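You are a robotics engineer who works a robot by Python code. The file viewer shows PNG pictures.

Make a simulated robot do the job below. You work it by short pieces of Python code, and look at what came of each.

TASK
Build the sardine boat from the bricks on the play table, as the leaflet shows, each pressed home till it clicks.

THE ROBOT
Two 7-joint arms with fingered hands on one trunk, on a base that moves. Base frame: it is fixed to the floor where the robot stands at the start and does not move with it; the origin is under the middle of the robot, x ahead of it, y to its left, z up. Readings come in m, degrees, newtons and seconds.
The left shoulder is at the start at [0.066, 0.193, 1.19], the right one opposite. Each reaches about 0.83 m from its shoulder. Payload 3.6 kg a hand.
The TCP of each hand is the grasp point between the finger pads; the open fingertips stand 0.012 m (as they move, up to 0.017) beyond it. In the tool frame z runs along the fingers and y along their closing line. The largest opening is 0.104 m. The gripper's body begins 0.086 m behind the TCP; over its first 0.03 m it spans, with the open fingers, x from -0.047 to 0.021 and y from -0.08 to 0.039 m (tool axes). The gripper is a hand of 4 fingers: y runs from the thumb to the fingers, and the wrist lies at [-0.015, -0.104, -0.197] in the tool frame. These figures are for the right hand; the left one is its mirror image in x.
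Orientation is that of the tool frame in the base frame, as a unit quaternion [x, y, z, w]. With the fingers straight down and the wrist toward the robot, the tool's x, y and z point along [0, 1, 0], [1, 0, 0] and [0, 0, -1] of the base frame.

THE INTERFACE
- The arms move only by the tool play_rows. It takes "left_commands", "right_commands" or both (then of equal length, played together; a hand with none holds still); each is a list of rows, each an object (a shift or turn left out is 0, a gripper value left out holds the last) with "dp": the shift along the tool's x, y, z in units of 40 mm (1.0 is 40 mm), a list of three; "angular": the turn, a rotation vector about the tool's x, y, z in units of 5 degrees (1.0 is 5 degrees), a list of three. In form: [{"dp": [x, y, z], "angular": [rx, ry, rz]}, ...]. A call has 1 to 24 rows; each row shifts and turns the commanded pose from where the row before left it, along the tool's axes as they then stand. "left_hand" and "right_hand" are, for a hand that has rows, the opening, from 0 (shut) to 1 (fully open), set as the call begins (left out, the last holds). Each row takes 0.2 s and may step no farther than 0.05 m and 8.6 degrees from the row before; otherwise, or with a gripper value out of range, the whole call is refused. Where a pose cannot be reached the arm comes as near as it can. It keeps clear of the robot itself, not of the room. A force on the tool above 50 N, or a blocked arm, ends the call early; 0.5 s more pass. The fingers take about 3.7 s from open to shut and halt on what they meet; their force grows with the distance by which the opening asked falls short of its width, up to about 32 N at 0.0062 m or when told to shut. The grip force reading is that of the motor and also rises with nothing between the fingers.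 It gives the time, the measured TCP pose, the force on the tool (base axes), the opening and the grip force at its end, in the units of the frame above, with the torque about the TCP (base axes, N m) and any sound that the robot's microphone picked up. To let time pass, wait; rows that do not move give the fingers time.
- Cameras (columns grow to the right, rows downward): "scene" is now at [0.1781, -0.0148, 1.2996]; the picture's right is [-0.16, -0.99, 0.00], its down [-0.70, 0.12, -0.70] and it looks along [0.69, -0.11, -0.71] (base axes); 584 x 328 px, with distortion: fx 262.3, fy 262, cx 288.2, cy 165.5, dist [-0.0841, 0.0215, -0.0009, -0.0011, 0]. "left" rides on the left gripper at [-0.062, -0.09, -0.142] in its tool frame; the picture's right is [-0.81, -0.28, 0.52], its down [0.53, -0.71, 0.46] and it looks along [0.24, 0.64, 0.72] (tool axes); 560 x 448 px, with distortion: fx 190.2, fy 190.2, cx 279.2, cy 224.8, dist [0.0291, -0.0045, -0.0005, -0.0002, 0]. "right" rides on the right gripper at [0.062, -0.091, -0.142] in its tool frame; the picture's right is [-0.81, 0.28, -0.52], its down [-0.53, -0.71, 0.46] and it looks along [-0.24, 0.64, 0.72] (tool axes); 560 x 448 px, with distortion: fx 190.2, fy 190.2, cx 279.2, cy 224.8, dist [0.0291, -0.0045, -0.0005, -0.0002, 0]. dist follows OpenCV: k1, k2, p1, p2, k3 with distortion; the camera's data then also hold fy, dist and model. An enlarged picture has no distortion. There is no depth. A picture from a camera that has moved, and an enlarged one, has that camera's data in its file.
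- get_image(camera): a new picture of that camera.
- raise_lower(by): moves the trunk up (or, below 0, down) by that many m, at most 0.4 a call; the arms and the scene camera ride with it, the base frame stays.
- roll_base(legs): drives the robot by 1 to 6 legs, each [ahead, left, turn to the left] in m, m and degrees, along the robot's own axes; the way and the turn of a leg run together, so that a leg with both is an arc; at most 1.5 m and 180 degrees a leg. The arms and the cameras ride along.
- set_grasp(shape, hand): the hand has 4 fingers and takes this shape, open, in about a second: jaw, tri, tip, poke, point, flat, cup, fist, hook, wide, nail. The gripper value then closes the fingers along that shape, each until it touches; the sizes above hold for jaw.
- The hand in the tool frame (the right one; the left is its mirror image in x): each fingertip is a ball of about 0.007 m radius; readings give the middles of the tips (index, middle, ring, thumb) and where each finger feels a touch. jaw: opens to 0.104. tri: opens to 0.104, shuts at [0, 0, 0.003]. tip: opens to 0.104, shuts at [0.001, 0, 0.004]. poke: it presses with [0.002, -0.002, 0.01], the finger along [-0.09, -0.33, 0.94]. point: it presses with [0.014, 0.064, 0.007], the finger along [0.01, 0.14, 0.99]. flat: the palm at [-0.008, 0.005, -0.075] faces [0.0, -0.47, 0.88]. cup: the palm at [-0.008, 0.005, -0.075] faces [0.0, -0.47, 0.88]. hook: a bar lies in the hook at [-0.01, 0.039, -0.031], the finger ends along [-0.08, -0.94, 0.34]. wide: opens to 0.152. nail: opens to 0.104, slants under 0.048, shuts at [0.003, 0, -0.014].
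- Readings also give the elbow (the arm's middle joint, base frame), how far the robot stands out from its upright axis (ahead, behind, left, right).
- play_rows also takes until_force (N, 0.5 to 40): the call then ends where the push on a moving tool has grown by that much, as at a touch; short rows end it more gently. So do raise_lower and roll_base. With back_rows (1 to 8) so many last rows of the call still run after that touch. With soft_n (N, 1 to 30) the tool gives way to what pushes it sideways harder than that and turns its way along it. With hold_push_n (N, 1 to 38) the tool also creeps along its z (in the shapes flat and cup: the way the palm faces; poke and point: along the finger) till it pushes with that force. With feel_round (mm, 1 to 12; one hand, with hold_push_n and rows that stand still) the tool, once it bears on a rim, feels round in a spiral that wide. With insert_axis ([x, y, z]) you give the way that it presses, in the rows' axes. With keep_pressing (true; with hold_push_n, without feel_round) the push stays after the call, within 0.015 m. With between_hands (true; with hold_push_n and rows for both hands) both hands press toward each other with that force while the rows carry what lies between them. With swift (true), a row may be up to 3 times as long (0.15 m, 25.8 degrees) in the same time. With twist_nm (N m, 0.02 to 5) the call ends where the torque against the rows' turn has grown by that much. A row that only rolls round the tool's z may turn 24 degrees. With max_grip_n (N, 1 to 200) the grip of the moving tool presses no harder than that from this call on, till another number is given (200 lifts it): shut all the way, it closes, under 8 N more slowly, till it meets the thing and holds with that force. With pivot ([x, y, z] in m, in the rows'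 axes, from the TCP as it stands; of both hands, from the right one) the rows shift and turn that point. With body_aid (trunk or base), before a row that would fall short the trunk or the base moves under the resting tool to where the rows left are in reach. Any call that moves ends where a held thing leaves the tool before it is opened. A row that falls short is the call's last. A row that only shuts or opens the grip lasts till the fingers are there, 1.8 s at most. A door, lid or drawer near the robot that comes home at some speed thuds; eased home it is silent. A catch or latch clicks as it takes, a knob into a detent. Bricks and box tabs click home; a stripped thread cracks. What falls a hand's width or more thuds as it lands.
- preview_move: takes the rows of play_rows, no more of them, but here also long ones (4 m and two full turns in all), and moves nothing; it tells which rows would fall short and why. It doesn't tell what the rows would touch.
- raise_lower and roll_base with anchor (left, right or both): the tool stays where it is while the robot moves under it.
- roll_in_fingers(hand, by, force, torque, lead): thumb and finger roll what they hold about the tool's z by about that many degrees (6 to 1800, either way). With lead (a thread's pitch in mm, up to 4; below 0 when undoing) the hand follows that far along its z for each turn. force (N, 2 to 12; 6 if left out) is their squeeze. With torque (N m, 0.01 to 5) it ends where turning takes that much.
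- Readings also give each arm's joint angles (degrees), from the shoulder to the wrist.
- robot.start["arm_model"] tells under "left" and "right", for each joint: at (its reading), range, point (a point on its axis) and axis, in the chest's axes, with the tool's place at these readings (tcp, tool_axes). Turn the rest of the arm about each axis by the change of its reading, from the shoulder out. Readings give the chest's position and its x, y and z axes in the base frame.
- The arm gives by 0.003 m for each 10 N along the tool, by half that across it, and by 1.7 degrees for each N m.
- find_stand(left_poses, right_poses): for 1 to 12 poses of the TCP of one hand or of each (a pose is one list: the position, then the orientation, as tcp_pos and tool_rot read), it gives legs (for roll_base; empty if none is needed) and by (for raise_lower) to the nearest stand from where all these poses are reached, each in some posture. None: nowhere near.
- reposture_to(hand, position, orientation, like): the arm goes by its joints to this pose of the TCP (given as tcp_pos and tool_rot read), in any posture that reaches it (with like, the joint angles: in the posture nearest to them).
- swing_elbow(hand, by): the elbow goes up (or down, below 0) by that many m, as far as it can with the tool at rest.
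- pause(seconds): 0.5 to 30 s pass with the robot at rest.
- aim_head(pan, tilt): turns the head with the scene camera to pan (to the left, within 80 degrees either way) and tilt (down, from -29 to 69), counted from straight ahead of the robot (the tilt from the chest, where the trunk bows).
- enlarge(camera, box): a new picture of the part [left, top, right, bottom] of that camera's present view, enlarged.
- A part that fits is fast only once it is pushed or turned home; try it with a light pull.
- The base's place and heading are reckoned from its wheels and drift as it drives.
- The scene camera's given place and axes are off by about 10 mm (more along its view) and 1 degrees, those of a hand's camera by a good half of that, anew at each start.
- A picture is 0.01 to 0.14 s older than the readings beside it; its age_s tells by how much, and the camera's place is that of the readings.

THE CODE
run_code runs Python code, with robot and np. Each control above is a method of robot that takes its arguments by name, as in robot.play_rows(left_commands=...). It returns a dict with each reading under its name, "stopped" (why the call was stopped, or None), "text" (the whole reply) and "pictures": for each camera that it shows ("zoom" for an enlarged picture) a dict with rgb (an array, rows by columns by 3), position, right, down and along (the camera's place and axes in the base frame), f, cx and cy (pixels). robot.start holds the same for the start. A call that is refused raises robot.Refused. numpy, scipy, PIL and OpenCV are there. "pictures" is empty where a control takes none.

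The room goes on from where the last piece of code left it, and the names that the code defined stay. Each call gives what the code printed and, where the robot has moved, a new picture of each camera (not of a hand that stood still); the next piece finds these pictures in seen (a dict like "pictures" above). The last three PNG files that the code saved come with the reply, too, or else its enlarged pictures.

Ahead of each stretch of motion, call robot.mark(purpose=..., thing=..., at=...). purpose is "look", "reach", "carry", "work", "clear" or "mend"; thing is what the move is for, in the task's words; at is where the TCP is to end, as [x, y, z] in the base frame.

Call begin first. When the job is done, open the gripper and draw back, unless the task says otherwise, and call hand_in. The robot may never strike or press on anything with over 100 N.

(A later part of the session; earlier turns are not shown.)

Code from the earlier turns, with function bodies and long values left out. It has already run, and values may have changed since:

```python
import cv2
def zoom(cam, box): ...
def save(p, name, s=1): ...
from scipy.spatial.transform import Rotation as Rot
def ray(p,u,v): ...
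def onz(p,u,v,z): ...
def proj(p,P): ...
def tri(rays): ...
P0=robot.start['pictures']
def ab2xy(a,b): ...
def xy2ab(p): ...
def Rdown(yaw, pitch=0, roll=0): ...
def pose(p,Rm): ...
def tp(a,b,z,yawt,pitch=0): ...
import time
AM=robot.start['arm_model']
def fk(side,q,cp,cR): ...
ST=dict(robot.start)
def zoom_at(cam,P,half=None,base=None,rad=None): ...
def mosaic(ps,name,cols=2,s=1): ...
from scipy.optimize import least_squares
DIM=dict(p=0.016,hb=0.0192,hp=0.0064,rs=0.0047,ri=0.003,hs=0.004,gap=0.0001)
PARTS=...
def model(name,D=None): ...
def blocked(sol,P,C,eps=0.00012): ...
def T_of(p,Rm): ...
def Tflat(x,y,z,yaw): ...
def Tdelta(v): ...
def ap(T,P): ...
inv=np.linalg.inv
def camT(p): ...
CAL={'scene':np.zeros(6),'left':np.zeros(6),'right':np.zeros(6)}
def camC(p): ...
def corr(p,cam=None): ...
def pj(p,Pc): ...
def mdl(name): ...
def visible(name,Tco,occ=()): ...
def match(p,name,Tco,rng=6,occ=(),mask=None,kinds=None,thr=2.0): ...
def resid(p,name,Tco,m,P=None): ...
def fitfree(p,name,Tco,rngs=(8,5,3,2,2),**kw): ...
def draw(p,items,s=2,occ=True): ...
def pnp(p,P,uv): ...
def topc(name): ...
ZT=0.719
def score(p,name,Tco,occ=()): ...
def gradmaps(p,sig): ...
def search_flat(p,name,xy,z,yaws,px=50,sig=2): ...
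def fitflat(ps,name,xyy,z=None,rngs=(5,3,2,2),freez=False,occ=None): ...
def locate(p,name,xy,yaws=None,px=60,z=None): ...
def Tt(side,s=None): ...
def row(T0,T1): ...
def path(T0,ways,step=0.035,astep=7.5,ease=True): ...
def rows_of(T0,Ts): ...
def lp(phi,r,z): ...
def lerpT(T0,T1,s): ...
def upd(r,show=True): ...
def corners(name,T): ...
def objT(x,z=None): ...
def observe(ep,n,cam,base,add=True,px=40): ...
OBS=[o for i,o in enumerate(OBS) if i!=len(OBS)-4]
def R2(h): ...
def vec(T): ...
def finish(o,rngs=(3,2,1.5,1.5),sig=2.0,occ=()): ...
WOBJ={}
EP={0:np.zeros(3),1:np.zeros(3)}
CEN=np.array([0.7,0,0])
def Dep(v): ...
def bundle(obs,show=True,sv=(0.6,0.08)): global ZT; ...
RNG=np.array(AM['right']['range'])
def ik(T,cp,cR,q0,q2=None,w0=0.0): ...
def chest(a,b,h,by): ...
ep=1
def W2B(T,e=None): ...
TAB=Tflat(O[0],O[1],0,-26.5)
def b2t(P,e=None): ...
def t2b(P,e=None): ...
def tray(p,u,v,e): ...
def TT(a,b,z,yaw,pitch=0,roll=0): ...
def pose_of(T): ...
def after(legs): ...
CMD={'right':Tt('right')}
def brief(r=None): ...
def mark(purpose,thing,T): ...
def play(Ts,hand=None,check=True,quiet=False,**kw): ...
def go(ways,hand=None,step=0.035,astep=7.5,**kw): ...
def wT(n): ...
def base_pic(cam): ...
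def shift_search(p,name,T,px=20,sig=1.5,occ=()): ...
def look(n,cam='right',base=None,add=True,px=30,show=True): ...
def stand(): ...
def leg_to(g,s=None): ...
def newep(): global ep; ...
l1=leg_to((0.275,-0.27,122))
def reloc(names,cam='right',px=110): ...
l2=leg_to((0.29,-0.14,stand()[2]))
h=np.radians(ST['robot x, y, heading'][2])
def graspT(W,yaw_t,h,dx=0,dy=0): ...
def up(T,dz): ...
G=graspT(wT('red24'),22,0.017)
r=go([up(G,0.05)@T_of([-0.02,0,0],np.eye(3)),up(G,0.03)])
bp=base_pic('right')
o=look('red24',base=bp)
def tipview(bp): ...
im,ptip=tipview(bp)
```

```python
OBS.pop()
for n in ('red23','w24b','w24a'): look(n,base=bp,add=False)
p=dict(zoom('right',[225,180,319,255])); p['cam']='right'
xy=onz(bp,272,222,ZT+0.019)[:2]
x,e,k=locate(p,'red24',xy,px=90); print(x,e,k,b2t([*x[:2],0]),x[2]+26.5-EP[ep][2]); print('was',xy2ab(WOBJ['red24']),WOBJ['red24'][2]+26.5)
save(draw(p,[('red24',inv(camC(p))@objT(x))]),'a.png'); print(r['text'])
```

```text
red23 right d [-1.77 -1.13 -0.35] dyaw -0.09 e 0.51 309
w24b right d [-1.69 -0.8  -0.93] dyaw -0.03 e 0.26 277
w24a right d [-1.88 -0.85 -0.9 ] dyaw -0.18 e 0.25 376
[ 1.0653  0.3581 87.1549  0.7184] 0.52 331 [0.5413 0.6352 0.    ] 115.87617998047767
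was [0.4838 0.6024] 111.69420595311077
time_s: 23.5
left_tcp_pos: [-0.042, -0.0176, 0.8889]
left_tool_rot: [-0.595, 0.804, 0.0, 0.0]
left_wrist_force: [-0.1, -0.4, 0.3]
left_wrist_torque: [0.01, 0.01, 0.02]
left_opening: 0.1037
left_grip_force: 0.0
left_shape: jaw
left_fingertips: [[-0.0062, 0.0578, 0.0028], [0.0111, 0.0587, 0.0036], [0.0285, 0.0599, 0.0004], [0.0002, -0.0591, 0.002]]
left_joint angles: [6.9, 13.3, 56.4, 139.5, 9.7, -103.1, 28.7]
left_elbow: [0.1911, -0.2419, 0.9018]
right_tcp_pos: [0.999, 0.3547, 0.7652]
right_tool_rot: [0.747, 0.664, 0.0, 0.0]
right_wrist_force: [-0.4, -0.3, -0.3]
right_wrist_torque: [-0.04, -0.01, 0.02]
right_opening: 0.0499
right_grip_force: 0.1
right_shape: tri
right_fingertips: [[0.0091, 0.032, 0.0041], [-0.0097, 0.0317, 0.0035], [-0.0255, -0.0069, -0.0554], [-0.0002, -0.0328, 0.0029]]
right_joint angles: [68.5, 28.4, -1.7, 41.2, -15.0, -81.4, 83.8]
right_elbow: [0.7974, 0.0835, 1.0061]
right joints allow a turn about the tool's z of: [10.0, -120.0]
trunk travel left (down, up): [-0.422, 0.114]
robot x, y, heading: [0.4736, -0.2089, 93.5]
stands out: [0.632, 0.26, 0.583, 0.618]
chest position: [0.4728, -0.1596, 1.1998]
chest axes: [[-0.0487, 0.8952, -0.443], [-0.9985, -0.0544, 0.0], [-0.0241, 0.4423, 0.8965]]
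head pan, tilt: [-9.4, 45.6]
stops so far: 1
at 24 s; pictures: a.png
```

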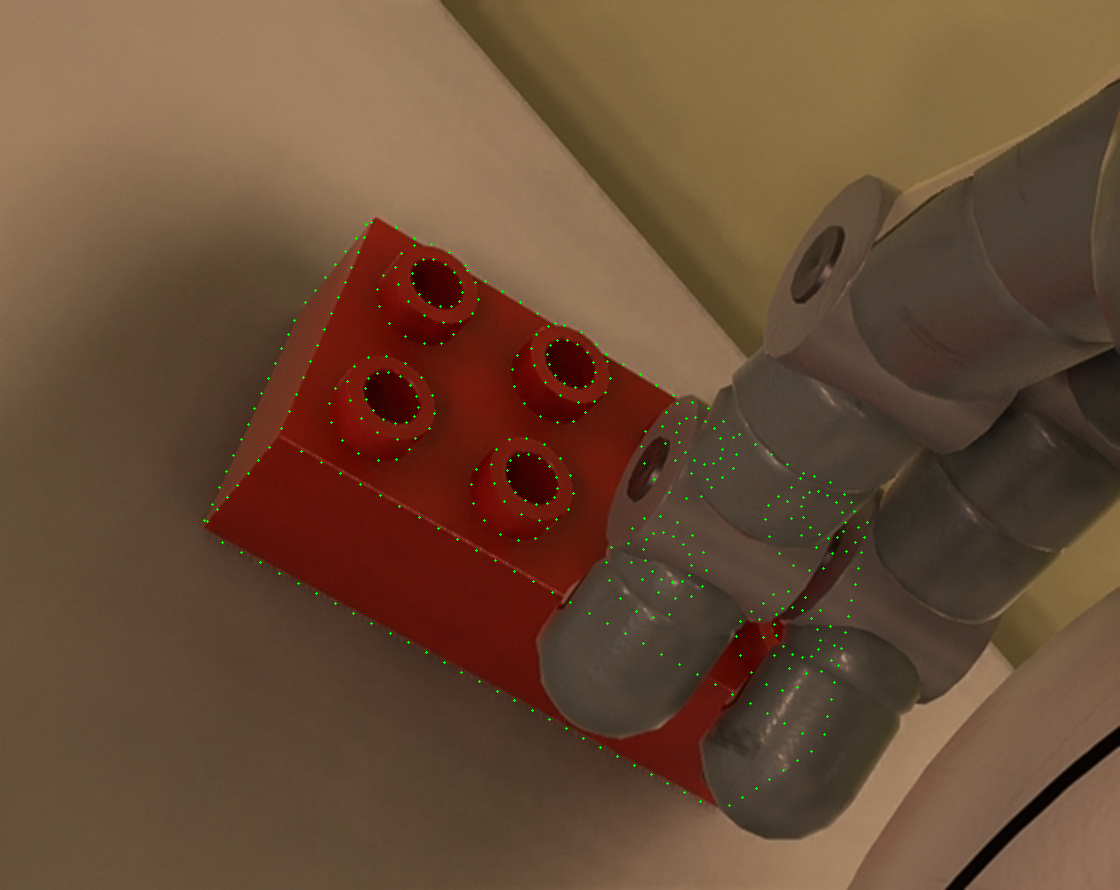

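```python
def set_obj(n,W):
    Ww=inv(Dep(EP[ep]))@W; WOBJ[n]=np.array([Ww[0,3],Ww[1,3],np.degrees(np.arctan2(Ww[1,0],Ww[0,0]))])
def moved(n,W):
    k=n+'_%d'%len(WOBJ); WOBJ[k]=WOBJ[n].copy()
    for o in OBS:
        if o['key'][1]==n: o['key']=(o['key'][0],k)
    set_obj(n,W)
moved('red24',objT(x))
G=graspT(wT('red24'),22,0.020)
mark('reach','red 2x4 brick',G)
r=upd(robot.raise_lower(by=-0.08,anchor='right'),False); brief(r); print(ST['chest position'],ST['chest axes'],stand(),b2t(ST['chest position']))
print(vec(inv(CMD['right'])@Tt('right')))
CMD['right']=Tt('right')
print(robot.preview_move(right_commands=rows_of(CMD['right'],path(CMD['right'],[up(G,0.024),G])))['text'])
r=go([up(G,0.024)],step=0.025)
print(vec(inv(CMD['right'])@Tt('right')))
bp=base_pic('right'); o=look('red24',base=bp,add=False); save(draw(o['p'],[('red24',inv(camC(o['p']))@o['flat'])]),'a.png')
print(vec(inv(Tt('right'))@graspT(o['flat'],22,0.02)))
```

```text
t 25.4 tcp_t [0.4847 0.6018 0.7666] yaw_t 22.0 elbow_t [0.465 0.269 0.919] q [69.8, 32.5, 0.6, 62.4, -11.7, -97.6, 77.4]
  F [0.1, -0.2, -0.6] M [-0.01, 0.01, 0.02] open 0.0499 grip 0.0 tips [[0.0091, 0.032, 0.0041], [-0.0097, 0.0317, 0.0035], [-0.0255, -0.0069, -0.0554], [-0.0002, -0.0328, 0.0029]]
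  > stops so far: 1
[0.4722, -0.1439, 1.1205] [[-0.0461, 0.8464, -0.5306], [-0.9985, -0.0544, 0.0], [-0.0289, 0.5298, 0.8476]] [  0.2948  -0.1463 122.2212] [ 0.2624 -0.09    1.1205]
[-0.8622  0.5603 -1.1517 -0.076   0.0859 -0.2941]
every row is in reach
right fingertips at the last pose, as now bent (base frame): [[1.097, 0.364, 0.733], [1.096, 0.346, 0.733], [1.056, 0.332, 0.792], [1.031, 0.359, 0.734]]
t 26.7 tcp_t [0.5431 0.6346 0.7615] yaw_t 25.6 elbow_t [0.475 0.287 0.95 ] q [75.5, 37.1, 1.2, 47.5, -9.4, -84.8, 70.5]
  F [-0.1, -0.3, -0.2] M [0.0, -0.04, 0.01] open 0.0499 grip 0.0 tips [[0.0091, 0.032, 0.0041], [-0.0097, 0.0317, 0.0035], [-0.0255, -0.0069, -0.0554], [-0.0002, -0.0328, 0.0029]]
  > stops so far: 1
[-1.3426  1.3919  0.9483  0.158  -0.166   0.2337]
red24 right d [ 1.82 -0.15 -0.1 ] dyaw -0.20 e 0.26 395
[ 1.3512  0.4922 23.1507 -0.1577  0.1663 -0.0358]
at 27 s; pictures: scene, right, left, a.png
```

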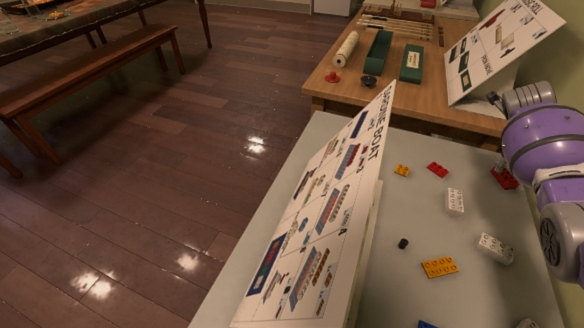

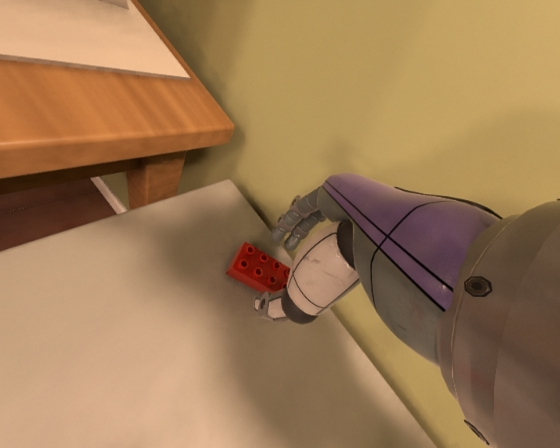

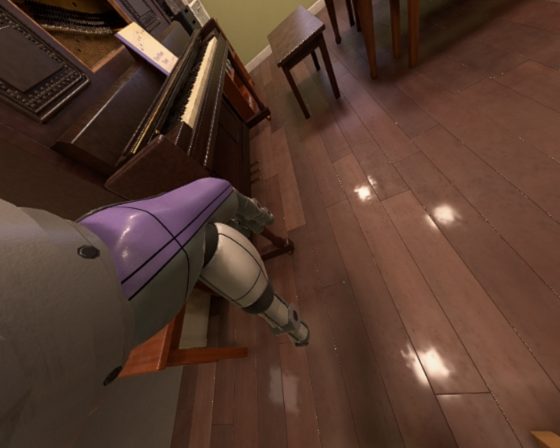

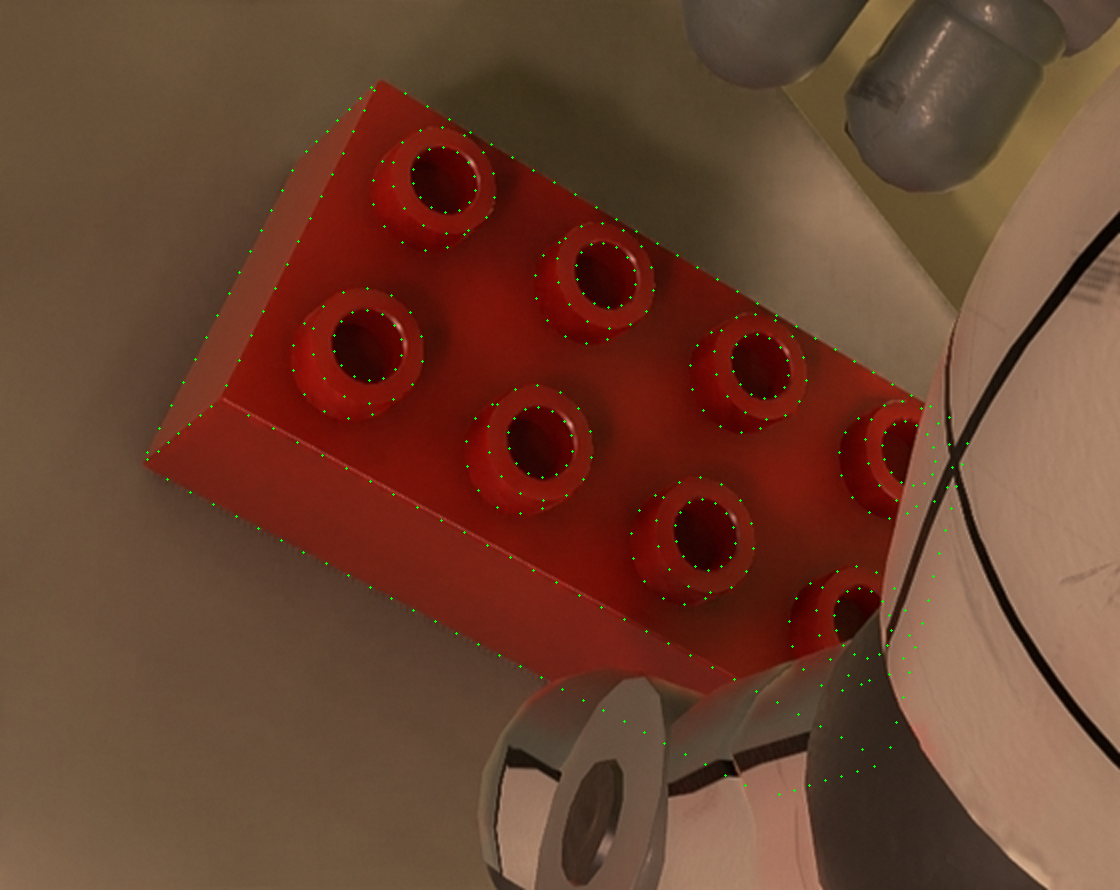

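```python
def rel(G): return CMD['right']@inv(Tt('right'))@G     # goal measured in the present picture -> command frame
G=rel(graspT(o['flat'],22,0.020))
r=go([G],step=0.012)
r=play([G],hand=0.0)
def mask_of(p,polys):
    m=np.zeros(p['rgb'].shape[:2],np.uint8)
    for poly in polys: cv2.fillPoly(m,[np.array(poly,np.int32)],1)
    return m>0
HB=[228,218,338,306]
def heldpic():
    p=dict(zoom('right',HB)); p['cam']='right'; return p
p=heldpic(); T=inv(camC(p))@o['flat']; T=shift_search(p,'red24',T,15); T,m,e=fitfree(p,'red24',T,rngs=(4,3,2,2))
print(e,len(m[0])); Hd=inv(Tt('right'))@camC(p)@T; print(Hd)
save(draw(p,[('red24',T)]),'a.png')
```

```text
t 27.7 tcp_t [0.5402 0.636  0.7379] yaw_t 25.6 elbow_t [0.474 0.289 0.948] q [75.9, 36.1, 0.7, 42.6, -10.3, -80.4, 72.3]
  F [0.3, -0.2, 1.0] M [0.0, 0.02, 0.0] open 0.0499 grip 0.0 tips [[0.0091, 0.032, 0.0041], [-0.0097, 0.0317, 0.0035], [-0.0255, -0.0069, -0.0554], [-0.0002, -0.0328, 0.0029]]
  > stops so far: 1
t 29.6 tcp_t [0.5401 0.636  0.738 ] yaw_t 25.6 elbow_t [0.474 0.289 0.948] q [75.9, 36.1, 0.6, 42.6, -10.3, -80.4, 72.3]
  F [-0.2, -0.1, 0.3] M [-0.01, -0.02, 0.02] open 0.0223 grip 31.6 tips [[0.0103, 0.0175, 0.0037], [-0.0074, 0.0185, 0.0029], [-0.0249, -0.0069, -0.0612], [-0.0007, -0.021, 0.0025]]
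  > right_mean force: [-0.12, 0.07, 0.17]
  > right_touch: [[0.0095, 0.0141, 0.0045], [-0.0079, 0.0154, 0.003], -, [-0.0004, -0.0172, 0.0027]]
  > stops so far: 1
0.8127442809852417 250
[[ 0.9995 -0.0236 -0.0194 -0.0005]
 [-0.0238 -0.9997 -0.0097 -0.    ]
 [-0.0192  0.0102 -0.9998  0.0218]
 [ 0.      0.      0.      1.    ]]
at 30 s; pictures: scene, right, a.png
```

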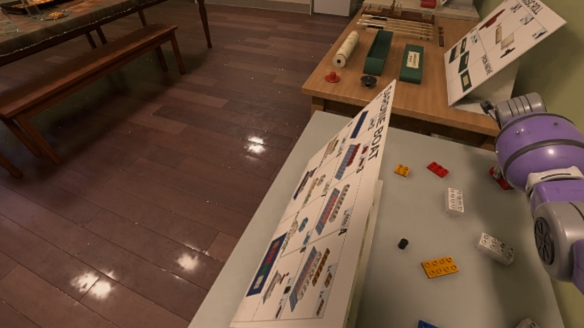

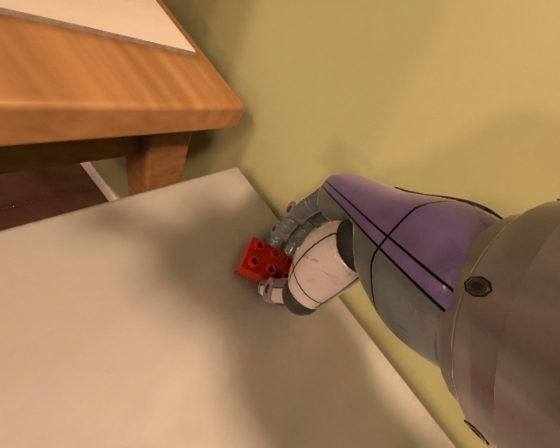

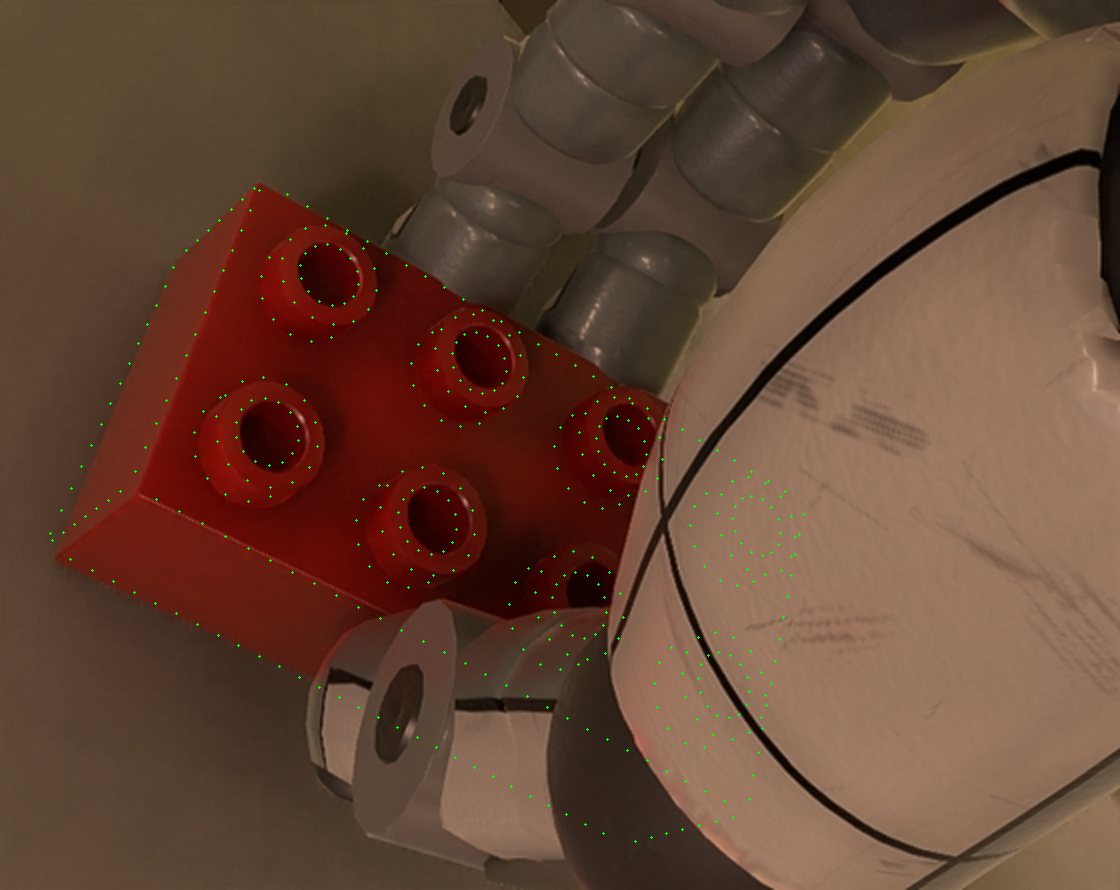

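```python
THUMB=np.array([(300,680),(338,620),(440,592),(500,606),(600,596),(645,440),(695,305),(795,185),(1120,10),(1120,896),(300,896)])/2
def inl(p,name,T,occ=(),tol=0.8):
    m=match(p,name,T,1.5,occ=occ); r=resid(p,name,T,m); K=mdl(name)[2][m[0]]
    return float((np.exp(-0.5*(r/tol)**2)*np.where(K<3,2,1)).sum())
def fit6(p,name,T0,n=14,rot=(2.5,2.5,3.5),px=16,occ=(),seed=0):
    rg=np.random.default_rng(seed); best=None; h=DIM[PARTS[name][2]]; U=T_of([0,0,h],np.eye(3)); res=[]
    for i in range(n+6):
        if i<n: T=T0@U@Tdelta(np.r_[0,0,0,rg.normal(size=3)*rot*(i>0)])@inv(U); T=shift_search(p,name,T,px,occ=occ); rr=(6,4,3,2,2)
        else:
            T=best[1]@U@Tdelta(np.r_[0,0,0,rg.normal(size=3)*1.0])@inv(U); T[:3,3]*=1+rg.normal()*0.008; rr=(4,3,2,1.5,1.5)
        T,m,e=fitfree(p,name,T,rngs=rr,occ=occ); s=inl(p,name,T,occ); res.append((s,T))
        if best is None or s>best[0]: best=(s,T,e)
    good=[vec(inv(best[1])@T) for s,T in res if s>0.96*best[0]]
    return best[1]@Tdelta(np.mean(good,0)),best[0],best[2],len(good),np.std(good,0).round(2)
CT0=inv(Tt('right'))@camT(p)
# nominal camera pose in the tool frame, averaged over readings
lst=[inv(o_['p']['tcp'])@camT(o_['p']) for o_ in OBS if o_['p'].get('tcp') is not None]+[CT0,inv(Tt('right',robot.start))@camT(P0['right'])]
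uniq={tuple(np.round(vec(t),3)):t for t in lst}; CT0=CT0@Tdelta(np.mean([vec(inv(CT0)@t) for t in uniq.values()],0)); print(vec(CT0),len(uniq))
def CinT(): return CT0@Tdelta(CAL['right'])
FLIP=T_of([0,0,0],np.diag([1,-1,-1.]))
def show_held(Tc): 
    Hd=CinT()@Tc; e=Rot.from_matrix((Hd@inv(FLIP))[:3,:3]).as_euler('XYZ',degrees=True); print('held: bottom centre in tool',(Hd[:3,3]*1e3).round(2),'rot',e.round(2)); return Hd
p['mask']=mask_of(p,[THUMB]); t0=time.time(); TH,*info=fit6(p,'red24',T); print(info,time.time()-t0); show_held(TH); save(draw(p,[('red24',TH)]),'a.png')
def chest(a,b,h,by):
    Rz=Rot.from_euler('z',h,degrees=True).as_matrix()
    return np.array([a,b,0])+Rz@[0.048-0.21*by,0,1.199+by], Rz@Rot.from_euler('y',26.3-72*by,degrees=True).as_matrix()
cases={'pl red22':(.395,.11,.745,177),'pl w24 up':(.399,.175,.79,177),'pl slope up':(.394,.095,.81,177),'pl red23 up':(.398,.167,.835,177),'red22':(.54,.118,.735,53),'w24a':(.49,.413,.735,72)}
for sd in [(0.22,-0.30,122,-0.08),(0.22,-0.33,122,-0.08),(0.22,-0.30,122,0),(0.2,-0.29,100,-0.08),(0.2,-0.27,100,0)]:
    print(sd); c,cr=chest(*sd)
    for n,(a,b,z,yw) in cases.items():
        out=[]; q=np.array([10,15,0,125,0,-90,-60 if yw>100 else 50.])
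        for q2 in (10,20,30):
            q,e,pts=ik(T_of([a,b,z],Rdown(yw)),c,cr,q,q2); out.append('q2=%d e=%.0f elb=%s q6=%d'%(q[1],e,pts[3].round(2),q[5]))
        print('  ',n,' | '.join(out))
```

```text
[  61.4129  -89.4626 -142.253   -33.4161   48.2287  142.5167] 4
[299.91879035638254, 0.26303196246099514, 19, array([0.  , 0.  , 0.01, 0.01, 0.01, 0.01])] 0.8249781131744385
held: bottom centre in tool [-0.46 -0.46 19.32] rot [-0.1   0.01 -3.52]
(0.22, -0.3, 122, -0.08)
   pl red22 q2=13 e=0 elb=[ 0.46 -0.14  0.82] q6=-114 | q2=20 e=0 elb=[ 0.51 -0.15  0.84] q6=-105 | q2=29 e=0 elb=[ 0.56 -0.16  0.89] q6=-89
   pl w24 up q2=27 e=1 elb=[ 0.49 -0.07  0.84] q6=-114 | q2=27 e=0 elb=[ 0.49 -0.07  0.84] q6=-114 | q2=29 e=0 elb=[ 0.51 -0.07  0.85] q6=-111
   pl slope up q2=21 e=0 elb=[ 0.51 -0.13  0.84] q6=-114 | q2=21 e=0 elb=[ 0.51 -0.13  0.84] q6=-114 | q2=30 e=0 elb=[ 0.56 -0.15  0.89] q6=-99
   pl red23 up q2=33 e=1 elb=[ 0.52 -0.06  0.86] q6=-114 | q2=33 e=0 elb=[ 0.52 -0.06  0.86] q6=-114 | q2=33 e=0 elb=[ 0.52 -0.06  0.86] q6=-114
   red22 q2=10 e=0 elb=[ 0.51 -0.26  0.88] q6=-78 | q2=20 e=0 elb=[ 0.57 -0.25  0.93] q6=-74 | q2=29 e=0 elb=[ 0.61 -0.23  0.99] q6=-70
   w24a q2=10 e=0 elb=[0.3  0.08 0.88] q6=-71 | q2=20 e=0 elb=[0.38 0.05 0.85] q6=-74 | q2=29 e=0 elb=[0.44 0.03 0.86] q6=-74
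(0.22, -0.33, 122, -0.08)
   pl red22 q2=17 e=0 elb=[ 0.46 -0.14  0.82] q6=-114 | q2=20 e=0 elb=[ 0.48 -0.15  0.83] q6=-110 | q2=30 e=0 elb=[ 0.54 -0.16  0.87] q6=-95
   pl w24 up q2=29 e=1 elb=[ 0.49 -0.07  0.85] q6=-114 | q2=29 e=0 elb=[ 0.49 -0.07  0.85] q6=-114 | q2=30 e=0 elb=[ 0.49 -0.07  0.85] q6=-114
   pl slope up q2=25 e=1 elb=[ 0.51 -0.14  0.84] q6=-114 | q2=25 e=0 elb=[ 0.51 -0.13  0.84] q6=-114 | q2=30 e=0 elb=[ 0.54 -0.15  0.87] q6=-106
   pl red23 up q2=35 e=1 elb=[ 0.51 -0.06  0.87] q6=-114 | q2=35 e=0 elb=[ 0.51 -0.06  0.87] q6=-114 | q2=35 e=0 elb=[ 0.52 -0.06  0.87] q6=-114
   red22 q2=10 e=0 elb=[ 0.49 -0.25  0.85] q6=-82 | q2=20 e=0 elb=[ 0.55 -0.26  0.9 ] q6=-78 | q2=30 e=0 elb=[ 0.6  -0.24  0.95] q6=-74
   w24a q2=10 e=0 elb=[0.28 0.09 0.93] q6=-61 | q2=20 e=0 elb=[0.36 0.05 0.87] q6=-70 | q2=29 e=0 elb=[0.42 0.03 0.87] q6=-71
(0.22, -0.3, 122, 0)
   pl red22 q2=10 e=0 elb=[ 0.45 -0.16  0.89] q6=-105 | q2=19 e=0 elb=[ 0.51 -0.17  0.92] q6=-91 | q2=29 e=0 elb=[ 0.56 -0.16  0.96] q6=-79
   pl w24 up q2=15 e=0 elb=[ 0.44 -0.08  0.9 ] q6=-114 | q2=20 e=0 elb=[ 0.46 -0.09  0.9 ] q6=-109 | q2=29 e=0 elb=[ 0.52 -0.1   0.93] q6=-96
   pl slope up q2=10 e=0 elb=[ 0.45 -0.16  0.89] q6=-114 | q2=20 e=0 elb=[ 0.52 -0.17  0.93] q6=-100 | q2=30 e=0 elb=[ 0.57 -0.17  0.97] q6=-86
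   pl red23 up q2=21 e=0 elb=[ 0.47 -0.08  0.91] q6=-114 | q2=21 e=0 elb=[ 0.47 -0.08  0.91] q6=-114 | q2=29 e=0 elb=[ 0.52 -0.1   0.93] q6=-103
   red22 q2=10 e=0 elb=[ 0.51 -0.26  0.95] q6=-65 | q2=20 e=0 elb=[ 0.56 -0.25  0.99] q6=-64 | q2=29 e=0 elb=[ 0.6  -0.23  1.02] q6=-63
   w24a q2=10 e=0 elb=[0.31 0.07 0.96] q6=-54 | q2=19 e=0 elb=[0.39 0.03 0.93] q6=-58 | q2=29 e=0 elb=[0.44 0.02 0.94] q6=-58
(0.2, -0.29, 100, -0.08)
   pl red22 q2=17 e=0 elb=[ 0.48 -0.14  0.81] q6=-114 | q2=19 e=0 elb=[ 0.49 -0.14  0.82] q6=-112 | q2=29 e=0 elb=[ 0.54 -0.15  0.84] q6=-102
   pl w24 up q2=25 e=0 elb=[ 0.5  -0.07  0.84] q6=-114 | q2=25 e=0 elb=[ 0.5  -0.07  0.84] q6=-114 | q2=29 e=0 elb=[ 0.52 -0.07  0.85] q6=-110
   pl slope up q2=27 e=1 elb=[ 0.52 -0.13  0.84] q6=-114 | q2=27 e=0 elb=[ 0.52 -0.13  0.84] q6=-114 | q2=29 e=0 elb=[ 0.54 -0.13  0.84] q6=-112
   pl red23 up q2=31 e=1 elb=[ 0.53 -0.06  0.86] q6=-114 | q2=31 e=0 elb=[ 0.53 -0.06  0.86] q6=-114 | q2=31 e=0 elb=[ 0.53 -0.06  0.86] q6=-114
   red22 q2=10 e=0 elb=[ 0.46 -0.24  0.81] q6=-87 | q2=19 e=0 elb=[ 0.51 -0.25  0.83] q6=-86 | q2=29 e=0 elb=[ 0.56 -0.25  0.86] q6=-85
   w24a q2=10 e=0 elb=[0.4  0.03 0.88] q6=-69 | q2=20 e=0 elb=[0.45 0.03 0.88] q6=-70 | q2=29 e=0 elb=[0.49 0.02 0.9 ] q6=-68
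(0.2, -0.27, 100, 0)
   pl red22 q2=10 e=0 elb=[ 0.44 -0.16  0.88] q6=-108 | q2=19 e=0 elb=[ 0.49 -0.17  0.9 ] q6=-98 | q2=30 e=0 elb=[ 0.54 -0.17  0.92] q6=-88
   pl w24 up q2=11 e=0 elb=[ 0.44 -0.08  0.9 ] q6=-114 | q2=20 e=0 elb=[ 0.48 -0.09  0.9 ] q6=-107 | q2=30 e=0 elb=[ 0.53 -0.1   0.92] q6=-97
   pl slope up q2=13 e=0 elb=[ 0.46 -0.16  0.89] q6=-114 | q2=20 e=0 elb=[ 0.5  -0.16  0.9 ] q6=-108 | q2=29 e=0 elb=[ 0.54 -0.17  0.92] q6=-98
   pl red23 up q2=19 e=0 elb=[ 0.48 -0.08  0.91] q6=-114 | q2=20 e=0 elb=[ 0.48 -0.08  0.91] q6=-114 | q2=30 e=0 elb=[ 0.53 -0.09  0.93] q6=-104
   red22 q2=10 e=0 elb=[ 0.46 -0.26  0.9 ] q6=-70 | q2=19 e=0 elb=[ 0.51 -0.26  0.92] q6=-70 | q2=29 e=0 elb=[ 0.56 -0.26  0.95] q6=-70
   w24a q2=10 e=0 elb=[0.41 0.03 0.95] q6=-55 | q2=20 e=0 elb=[0.45 0.02 0.95] q6=-55 | q2=29 e=0 elb=[0.49 0.02 0.97] q6=-53
at 30 s; pictures: a.png
```

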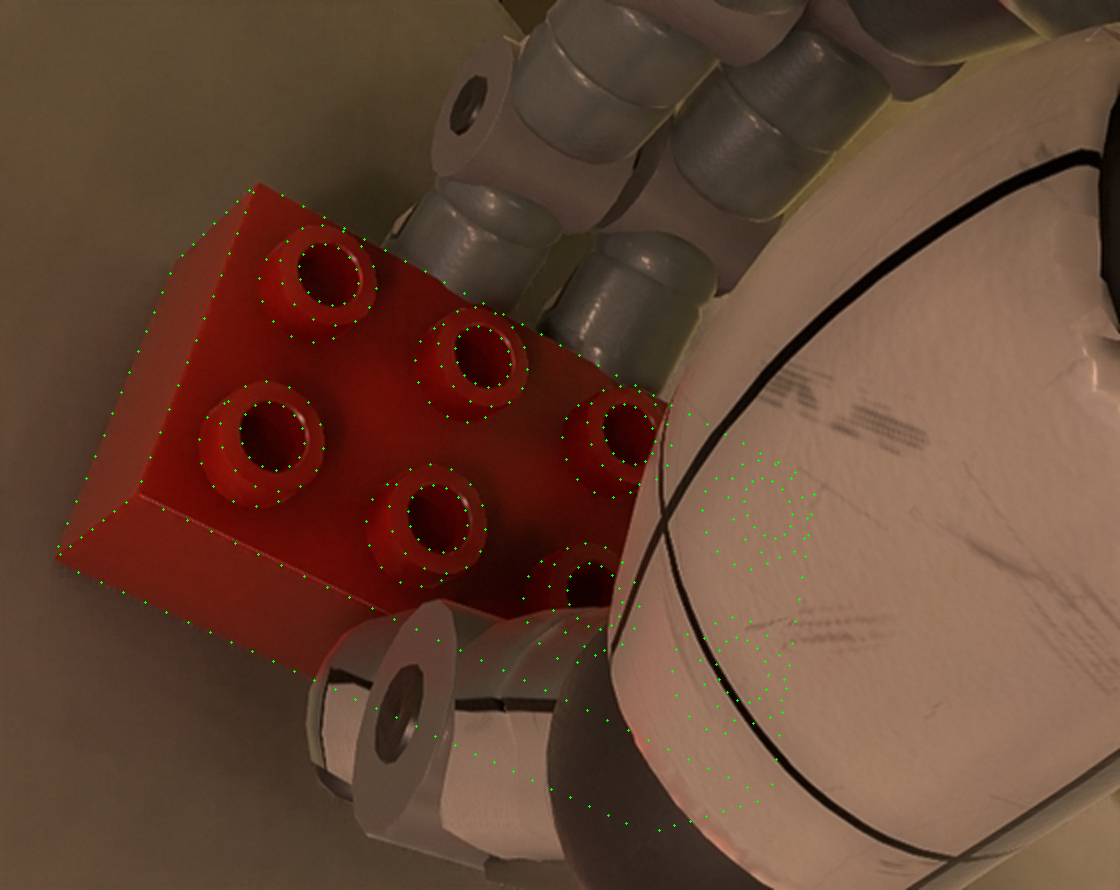

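```python
for t in uniq.values(): print(vec(t))
def ride(g):
    s=stand(); return W2B(TAB)@Tflat(g[0],g[1],0,g[2])@inv(Tflat(s[0],s[1],0,s[2]))@inv(W2B(TAB))@Tt('right')
G1=TT(0.42,0.53,0.765,85)
mark('carry','red 2x4 brick',G1)
r=go([up(CMD['right'],0.022),TT(0.49,0.59,0.772,50),TT(0.42,0.53,0.775,85)])
r=upd(robot.raise_lower(by=0.08),False); brief(r)
NS=(0.20,-0.285,108)
print('will end at',b2t(ride(NS)[:3,3]))
mark('carry','red 2x4 brick',ride(NS))
r=upd(robot.roll_base(legs=[leg_to(NS)]),False); newep(); brief(r); print(stand())
r=upd(robot.aim_head(pan=-42,tilt=55),False)
```

```text
[  62.4067  -90.4747 -142.2808  -33.1625   48.2125  142.5298]
[  60.9293  -90.26   -140.9095  -33.5973   48.2342  142.4571]
[  60.9118  -89.1117 -141.7328  -33.3291   48.2066  142.5642]
[  61.404   -88.004  -144.089   -33.5756   48.2613  142.5152]
t 32.1 tcp_t [0.4133 0.5299 0.7734] yaw_t 85.0 elbow_t [0.565 0.185 0.885] q [39.6, 41.4, 7.5, 102.4, 20.4, -82.1, 36.8]
  F [-0.2, -0.2, 0.7] M [0.03, 0.0, 0.02] open 0.022 grip 32.1 tips [[0.0103, 0.0175, 0.0037], [-0.0069, 0.0189, 0.0039], [-0.0256, -0.0043, -0.0659], [0.0017, -0.0211, 0.003]]
  > right_touch: [[0.0099, 0.0137, 0.0051], [-0.0077, 0.016, 0.0029], -, [0.0017, -0.0172, 0.0028]]
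  > the right forearm leant on something, up to 31 N
  > hardest press of base, trunk or arm so far: 31 N
  > stops so far: 1
t 33.6 tcp_t [0.4198 0.529  0.8519] yaw_t 84.8 elbow_t [0.543 0.18  0.953] q [38.1, 36.3, 9.4, 98.8, 16.2, -83.3, 31.4]
  F [-0.1, -0.6, -0.4] M [-0.02, 0.0, 0.02] open 0.022 grip 32.1 tips [[0.0103, 0.0175, 0.0037], [-0.0069, 0.0189, 0.0039], [-0.0256, -0.0043, -0.0659], [0.0017, -0.0211, 0.003]]
  > right_touch: [[0.0098, 0.0135, 0.0037], [-0.0079, 0.0154, 0.0031], -, [0.002, -0.0167, 0.0031]]
  > the right forearm leant on something, up to 36 N
  > hardest press of base, trunk or arm so far: 35 N
  > stops so far: 1
will end at [0.4825 0.3393 0.8519]
t 35.9 tcp_t [0.4795 0.3422 0.8534] yaw_t 71.2 elbow_t [ 0.519 -0.026  0.954] q [38.2, 36.4, 9.4, 98.9, 16.3, -83.4, 31.5]
  F [-0.5, 0.0, 0.2] M [0.01, 0.0, 0.03] open 0.022 grip 31.8 tips [[0.0103, 0.0175, 0.0037], [-0.0069, 0.0189, 0.0039], [-0.0256, -0.0043, -0.0659], [0.0017, -0.0211, 0.003]]
  > right_touch: [[0.0105, 0.0139, 0.0027], [-0.0086, 0.0154, 0.003], -, [0.0021, -0.0167, 0.0031]]
  > hardest press of base, trunk or arm so far: 35 N
  > stops so far: 1
[  0.1994  -0.2831 108.3212]
at 37 s; hardest press of base, trunk or arm so far: 35 N; pictures: scene, right, left
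```

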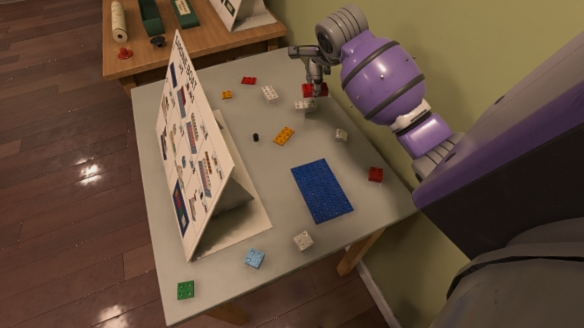

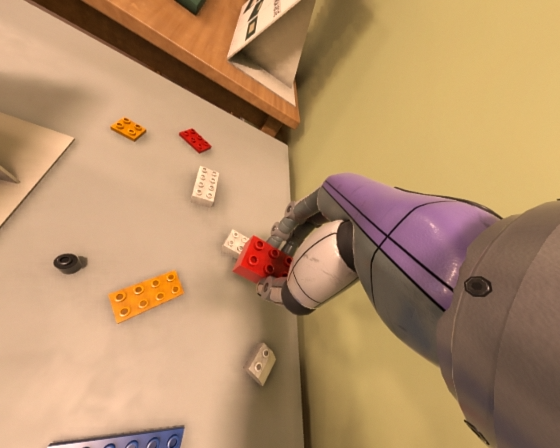

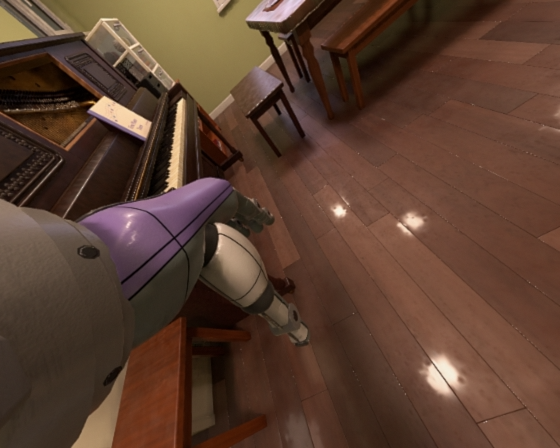

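```python
MP=np.array(AM['right']['point']);MA=np.array(AM['right']['axis']);MA/=np.linalg.norm(MA,axis=1)[:,None];MQ=np.array(AM['right']['at'])
MT=np.array(AM['right']['tcp']);u_,_,vt_=np.linalg.svd(np.array(AM['right']['tool_axes']).T);MR=u_@vt_
def fkq(q,C):
    Rm=C[:3,:3].copy();t=C[:3,3].copy();pts=np.zeros((7,3));ax=np.zeros((7,3))
    for i in range(7):
        pts[i]=Rm@MP[i]+t;ax[i]=Rm@MA[i];Ri=cv2.Rodrigues(MA[i]*np.radians(q[i]-MQ[i]))[0];t=t+Rm@(MP[i]-Ri@MP[i]);Rm=Rm@Ri
    return T_of(Rm@MT+t,Rm@MR),pts,ax
def sim(q,Ts,Cs,W=None,k=0.0,qh=None,sub=3):
    q=np.array(q,float);out=[];W=np.ones(7) if W is None else W
    if not isinstance(Cs,list): Cs=[Cs]*len(Ts)
    for T,C in zip(Ts,Cs):
        for s in range(sub+2):
            Tc,pts,ax=fkq(q,C);e=np.r_[T[:3,3]-Tc[:3,3],cv2.Rodrigues(T[:3,:3]@Tc[:3,:3].T)[0].ravel()]/max(1,sub-s)
            J=np.r_[np.cross(ax,Tc[:3,3]-pts).T,ax.T];w=W.copy()
            for _ in range(3):
                Ji=(w[:,None]*J.T)@inv((J*w)@J.T+1e-6*np.eye(6));dq=np.degrees(Ji@e)
                if k and s<sub: dq+=(np.eye(7)-Ji@J)@(w*k/sub*(qh-q))
                bad=((q+dq<RNG[:,0]+1)&(dq<0))|((q+dq>RNG[:,1]-1)&(dq>0))
                if not (bad&(w>1e-3)).any(): break
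                w[bad]=1e-4
            q=q+dq
        out.append((q.copy(),)+fkq(q,C)[:2])
    return out
def CH(sd,by): return T_of(*chest(*sd,by))
def Tb(a,b,z,y): return T_of([a,b,z],Rdown(y))
s1=(0.1031,-0.2394,78.5);s2=(0.2722,-0.2713,121.8);s3=(0.2948,-0.1466,122.2)
DATA=[]
def addrows(q0,q1,C,ways):
    T0=fkq(q0,C)[0];T1=fkq(q1,C)[0];DATA.append((q0,q1,path(T0,ways+[T1]),C))
qa=[30.1,14.9,-3.1,140.8,2.3,-108.8,23.2];qb=[69.7,5.6,-25,63.9,-14.9,-92.2,72];qc=[42.2,27.6,3,95.2,-12.5,-113,83.7];qd=[68.5,28.4,-1.7,41.2,-15,-81.4,83.8];qe=[69.8,32.5,0.6,62.4,-11.7,-97.6,77.4];qf=[75.5,37.1,1.2,47.5,-9.4,-84.8,70.5];qg=[75.9,36.1,0.6,42.6,-10.3,-80.4,72.3];qh_=[39.6,41.4,7.5,102.4,20.4,-82.1,36.8]
addrows(qa,qb,CH(s1,0),[Tb(.42,.25,.85,48)]);addrows(qc,qd,CH(s3,0),[]);addrows(qe,qf,CH(s3,-.08),[]);addrows(qg,qh_,CH(s3,-.08),[Tb(.54,.636,.76,25.6),Tb(.49,.59,.772,50)])
DATA.append((qb,qc,[fkq(qb,CH(s1,0))[0]]*20,[CH(np.array(s1)+(np.array(s2)-s1)*(i+1)/20,0) for i in range(20)]))
for q0,q1,Ts,C in DATA:
    q,T,pts=sim(q0,Ts,C)[-1]; Ce=C[-1] if isinstance(C,list) else C
    print((q-q1).round(1),'elbow err',(pts[3]-fkq(q1,Ce)[1][3]).round(3))
print(fkq(qh_,CH(s3,-.08))[1])
```

```text
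[ -2.7  -8.5  15.2  -0.  -14.8   3.7  -8.9] elbow err [-0.04  -0.    -0.009]
[ 0.   0.3 -0.9  0.   0.9 -0.1  0.4] elbow err [0.001 0.    0.001]
[-0.   0.2 -0.4  0.   0.4 -0.   0.2] elbow err [0.001 0.    0.   ]
[ 0.  -0.2  0.2 -0.  -0.1 -0.1 -0.2] elbow err [-0.001 -0.    -0.001]
[ 0.6 -0.1  0.1 -0.8 -0.5  0.  -0.4] elbow err [-0.002  0.002  0.001]
[[ 0.3567 -0.011   1.1084]
 [ 0.4142  0.0252  1.1084]
 [ 0.4616  0.066   1.0388]
 [ 0.5598  0.1867  0.8827]
 [ 0.5223  0.2746  0.897 ]
 [ 0.4178  0.4235  0.9695]
 [ 0.4202  0.4564  0.9256]]
at 37 s; hardest press of base, trunk or arm so far: 35 N; pictures: none, as the robot has not moved
```

```python
os_=reloc(['or24','w24b','or22','red23','slope'])
bs=base_pic('scene')
for n in ('plate','red22','w22','lblue','green','or24','w24b','slope'): look(n,'scene',bs)
bundle(OBS,sv=(0.9,0.12))
def Cnow():
    Rm=np.array(ST['chest axes']).T;u,_,vt=np.linalg.svd(Rm);return inv(W2B(TAB))@T_of(ST['chest position'],u@vt)
g=np.linspace(0,1,30)
LEAF=np.array([[0.064+0.152*s,b,0.719+0.268*s] for s in g for b in np.linspace(0.095,0.53,45)]+[[0.245-0.06*s,b,0.719+0.21*s] for s in g for b in (0.183,0.44)])
def clear(T,pts):
    el=pts[3];wr=pts[5];S=[('elbow',el,.062),('bulb',el+(wr-el)*.6,.068),('fore',el+(wr-el)*.3,.055),('wrist',wr,.055),('upper',(el+pts[1])/2,.06),('cuff',ap(T,[-.015,-.05,-.125]),.04),('cam',ap(T,[.062,-.091,-.142]),.025),('knuck',ap(T,[-.01,.025,-.06]),.04)]
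    w=min((0.622-p[0]-r,n) for n,p,r in S);l=min((np.linalg.norm(LEAF-p,axis=1).min()-r,n) for n,p,r in S);t=min((p[2]-r-0.72,n) for n,p,r in S[:5])
    return w,l,t
def simT(Tts,q=None,C=None,show=True):
    """Tts in table frame"""
    C=Cnow() if C is None else C;out=sim(ST['right_joint angles'] if q is None else q,Tts,C)
    cl=[clear(T,p) for _,T,p in out];w,l,t=[min(c[i] for c in cl) for i in range(3)];err=max(np.linalg.norm(o[1][:3,3]-T[:3,3]) for o,T in zip(out,Tts));Q=np.array([o[0] for o in out])
    if show: print('  sim: wall %.3f %s leaf %.3f %s table %.3f err %.3f elbow'%(*w,*l,t[0],err),out[-1][2][3].round(3),'q',out[-1][0].round(0),'min q2,q4,q6',Q[:,[1,3,5]].min(0).round(0))
    return out[-1][0],w[0],l[0],t[0]
def swivel(q,q2,C):
    T=fkq(q,C)[0];q=np.array(q,float)
    for x in np.linspace(q[1],q2,6): q,e,pts=ik(T,C[:3,3],C[:3,:3],q,x)
    return q,pts
_play=play
def play(Ts,hand=None,check=True,wall=0.02,leaf=0.015,**kw):
    if check:
        q,w,l,t=simT([inv(W2B(TAB))@T for T in Ts])
        if w<wall or l<leaf or t<0.03: raise RuntimeError('too close')
    return _play(Ts,hand,check,**kw)
C=Cnow();q0=ST['right_joint angles']
for q2 in (36,28,22,16,10):
    q,pts=swivel(q0,q2,C);print(q2,pts[3].round(3))
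    for ways in ([Tb(.43,.23,.81,130),Tb(.398,.158,.765,174)],[Tb(.46,.14,.79,120),Tb(.54,.118,.74,53)],[Tb(.47,.11,.78,110),Tb(.395,.11,.765,174)],[Tb(.44,.26,.8,120),Tb(.49,.41,.74,72)],[Tb(.44,.29,.8,120),Tb(.4,.175,.785,174)]):
        q=simT(path(fkq(q,C)[0],ways),q,C)[0]
save(np.zeros((8,8,3)),'a.png')
```

```text
or24 right d [-0.85  0.84  1.54] dyaw 0.20 e 0.29 395
or24 right d [ 0.   -0.01  1.59] dyaw 0.02 e 0.28 388
w24b right d [-0.24  0.03  1.45] dyaw 0.08 e 0.24 430
or22 right d [-0.14  1.15  0.23] dyaw 0.11 e 0.24 231
red23 right d [-0.05  0.72  0.7 ] dyaw 0.13 e 0.24 323
slope right d [0.17 0.38 1.9 ] dyaw 0.22 e 0.24 191
drift [ 1.8464 -9.2011 -1.972 ] stand [  0.1979  -0.2832 108.072 ]
plate scene d [ 0.49 -0.84  0.34] dyaw -0.02 e 0.24 1557
red22 scene d [ 1.52 -0.81 -0.77] dyaw 0.10 e 0.24 253
w22 scene d [ 0.73 -0.86  0.03] dyaw 0.05 e 0.24 251
lblue scene d [ 0.92 -0.73 -0.78] dyaw -0.09 e 0.26 253
green scene d [ 0.68 -0.99  0.01] dyaw -0.06 e 0.26 241
or24 scene d [ 1.61 -0.08 -1.22] dyaw -0.08 e 0.24 422
w24b scene d [ 0.52 -1.01  0.26] dyaw 0.02 e 0.25 427
slope scene d [-2.85 -2.21  4.42] dyaw 0.18 e 0.23 189
scene [-4.64  3.87 10.44 -0.04 -0.27  0.21] [1.78 2.11 2.24 0.07 0.13 0.14]
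left [ 0.73 -2.34 -3.3  -0.19  0.31 -0.06] [2.03 1.93 2.41 0.15 0.18 0.19]
right [ 1.08 -3.17  4.04 -0.29  0.12  0.05] [1.82 1.72 2.1  0.1  0.09 0.13]
ZT 0.7186 2.62 {0: array([0., 0., 0.]), 1: array([ 0.58, -7.05, -1.39]), 2: array([  3.03, -10.74,  -2.15]), 3: array([  2.15, -10.54,  -2.27]), 4: array([  2.57, -10.74,  -1.95])}
chi [1.4 1.1 0.8 1.9 0.4 1.5 0.7 1.3 1.6 1.4 2.1 1.2 1.9 1.2 1.1 1.8 1.3 2.  1.5 1.6 0.8 0.9 1.6 1.1 1.1 1.9 1.6 2.7 0.8 1.2 0.6 1.3 1.9 1.4 0.6 1.7 0.9 1.2 0.8
 1.1]
(0, 'scene') [-0.12  0.35  0.27  0.04  0.02  0.  ]
(1, 'right') [ 0.47 -0.75 -0.43  0.02 -0.01 -0.02]
(1, 'right') [ 0.48  0.18 -0.43 -0.08 -0.    0.01]
(1, 'scene') [ 0.04 -0.35 -0.27 -0.04 -0.01  0.01]
(2, 'right') [ 0.47 -0.41 -0.66  0.02 -0.07  0.06]
(3, 'right') [-0.41  0.36  0.58 -0.04 -0.05  0.  ]
(4, 'right') [-0.58  0.49  0.81  0.02  0.01  0.02]
(4, 'scene') [ 0.01  0.07  0.08 -0.01 -0.02 -0.  ]
36 [ 0.515 -0.027  0.952]
  sim: wall -0.036 elbow leaf 0.114 knuck table 0.169 err 0.000 elbow [ 0.595 -0.111  0.987] q [ 11.  49.   7. 103.  83. -72. -67.] min q2,q4,q6 [ 37. 101. -82.]
  sim: wall -0.042 elbow leaf 0.119 knuck table 0.115 err 0.000 elbow [ 0.421 -0.253  0.897] q [  2.   2.  37. 123.   1. -70.  26.] min q2,q4,q6 [  2. 105. -71.]
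  sim: wall -0.060 elbow leaf 0.122 knuck table 0.118 err 0.000 elbow [ 0.619 -0.145  1.013] q [ -2.  52.  11. 112.  84. -64. -64.] min q2,q4,q6 [  3. 112. -70.]
  sim: wall -0.059 elbow leaf 0.123 knuck table 0.158 err 0.000 elbow [0.476 0.017 0.959] q [ 50.  32.   1.  63.  13. -57.  26.] min q2,q4,q6 [ 32.  63. -64.]
  sim: wall -0.046 elbow leaf 0.121 knuck table 0.161 err 0.000 elbow [ 0.606 -0.091  1.007] q [ 14.  54.   4. 102.  87. -71. -65.] min q2,q4,q6 [ 33.  68. -71.]
28 [ 0.478 -0.024  0.934]
  sim: wall -0.007 elbow leaf 0.114 knuck table 0.146 err 0.000 elbow [ 0.567 -0.12   0.957] q [ 13.  41.  13. 103.  76. -81. -69.] min q2,q4,q6 [ 28. 101. -85.]
  sim: wall -0.009 elbow leaf 0.119 knuck table 0.105 err 0.000 elbow [ 0.383 -0.239  0.887] q [  7.  -4.  42. 123.  -0. -70.  17.] min q2,q4,q6 [ -4. 105. -80.]
  sim: wall -0.027 elbow leaf 0.122 knuck table 0.108 err 0.000 elbow [ 0.587 -0.162  0.973] q [  1.  42.  16. 112.  78. -76. -66.] min q2,q4,q6 [ -3. 112. -76.]
  sim: wall -0.026 elbow leaf 0.123 knuck table 0.152 err 0.000 elbow [0.451 0.018 0.949] q [ 51.  26.  11.  63.   7. -58.  19.] min q2,q4,q6 [ 26.  63. -75.]
  sim: wall -0.017 elbow leaf 0.121 knuck table 0.155 err 0.000 elbow [ 0.577 -0.101  0.971] q [ 16.  45.  11. 102.  80. -81. -66.] min q2,q4,q6 [ 27.  68. -81.]
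22 [ 0.449 -0.02   0.924]
  sim: wall 0.018 elbow leaf 0.114 knuck table 0.132 err 0.000 elbow [ 0.542 -0.124  0.937] q [ 15.  34.  18. 103.  72. -88. -71.] min q2,q4,q6 [ 22. 101. -88.]
  sim: wall 0.018 elbow leaf 0.119 knuck table 0.101 err 0.000 elbow [ 0.354 -0.225  0.883] q [ 12.  -9.  47. 123.  -1. -70.   9.] min q2,q4,q6 [ -9. 105. -87.]
  sim: wall 0.002 elbow leaf 0.122 knuck table 0.103 err 0.000 elbow [ 0.558 -0.169  0.946] q [  4.  34.  20. 112.  73. -84. -68.] min q2,q4,q6 [ -8. 112. -84.]
  sim: wall 0.003 elbow leaf 0.123 knuck table 0.138 err 0.000 elbow [0.432 0.019 0.944] q [ 52.  22.  18.  63.   3. -58.  13.] min q2,q4,q6 [ 22.  63. -83.]
  sim: wall 0.009 elbow leaf 0.121 knuck table 0.142 err 0.000 elbow [ 0.551 -0.105  0.947] q [ 18.  38.  16. 102.  74. -88. -68.] min q2,q4,q6 [ 22.  68. -88.]
16 [ 0.417 -0.014  0.919]
  sim: wall 0.045 bulb leaf 0.114 knuck table 0.121 err 0.000 elbow [ 0.513 -0.124  0.918] q [ 18.  28.  22. 103.  66. -95. -73.] min q2,q4,q6 [ 16. 101. -95.]
  sim: wall 0.019 knuck leaf 0.119 knuck table 0.100 err 0.000 elbow [ 0.324 -0.206  0.882] q [ 17. -13.  52. 123.  -2. -70.   2.] min q2,q4,q6 [-13. 105. -94.]
  sim: wall 0.024 knuck leaf 0.122 knuck table 0.100 err 0.000 elbow [ 0.524 -0.172  0.923] q [  8.  27.  25. 112.  68. -92. -71.] min q2,q4,q6 [-12. 112. -92.]
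  sim: wall 0.037 elbow leaf 0.123 knuck table 0.125 err 0.000 elbow [0.411 0.023 0.941] q [ 54.  17.  25.  63.  -2. -58.   7.] min q2,q4,q6 [ 17.  63. -92.]
  sim: wall 0.039 elbow leaf 0.121 knuck table 0.131 err 0.000 elbow [ 0.521 -0.105  0.926] q [ 21.  31.  21. 102.  68. -96. -71.] min q2,q4,q6 [ 17.  68. -96.]
10 [ 0.384 -0.006  0.919]
  sim: wall 0.054 wrist leaf 0.114 knuck table 0.112 err 0.000 elbow [ 0.48  -0.12   0.903] q [  22.   21.   27.  103.   60. -102.  -77.] min q2,q4,q6 [  10.  101. -102.]
  sim: wall 0.019 knuck leaf 0.119 knuck table 0.098 err 0.000 elbow [ 0.295 -0.183  0.885] q [ 23. -17.  58. 123.  -2. -69.  -7.] min q2,q4,q6 [ -17.  105. -101.]
  sim: wall 0.024 knuck leaf 0.122 knuck table 0.101 err 0.000 elbow [ 0.487 -0.169  0.903] q [  12.   19.   29.  112.   62. -100.  -75.] min q2,q4,q6 [ -17.  112. -100.]
  sim: wall 0.055 wrist leaf 0.123 knuck table 0.114 err 0.000 elbow [0.39  0.029 0.942] q [ 56.  13.  33.  63.  -7. -58.   1.] min q2,q4,q6 [  12.   63. -100.]
  sim: wall 0.053 wrist leaf 0.121 knuck table 0.122 err 0.000 elbow [ 0.486 -0.1    0.909] q [  25.   24.   26.  102.   61. -103.  -74.] min q2,q4,q6 [  13.   68. -103.]
at 37 s; hardest press of base, trunk or arm so far: 35 N; pictures: a.png
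```

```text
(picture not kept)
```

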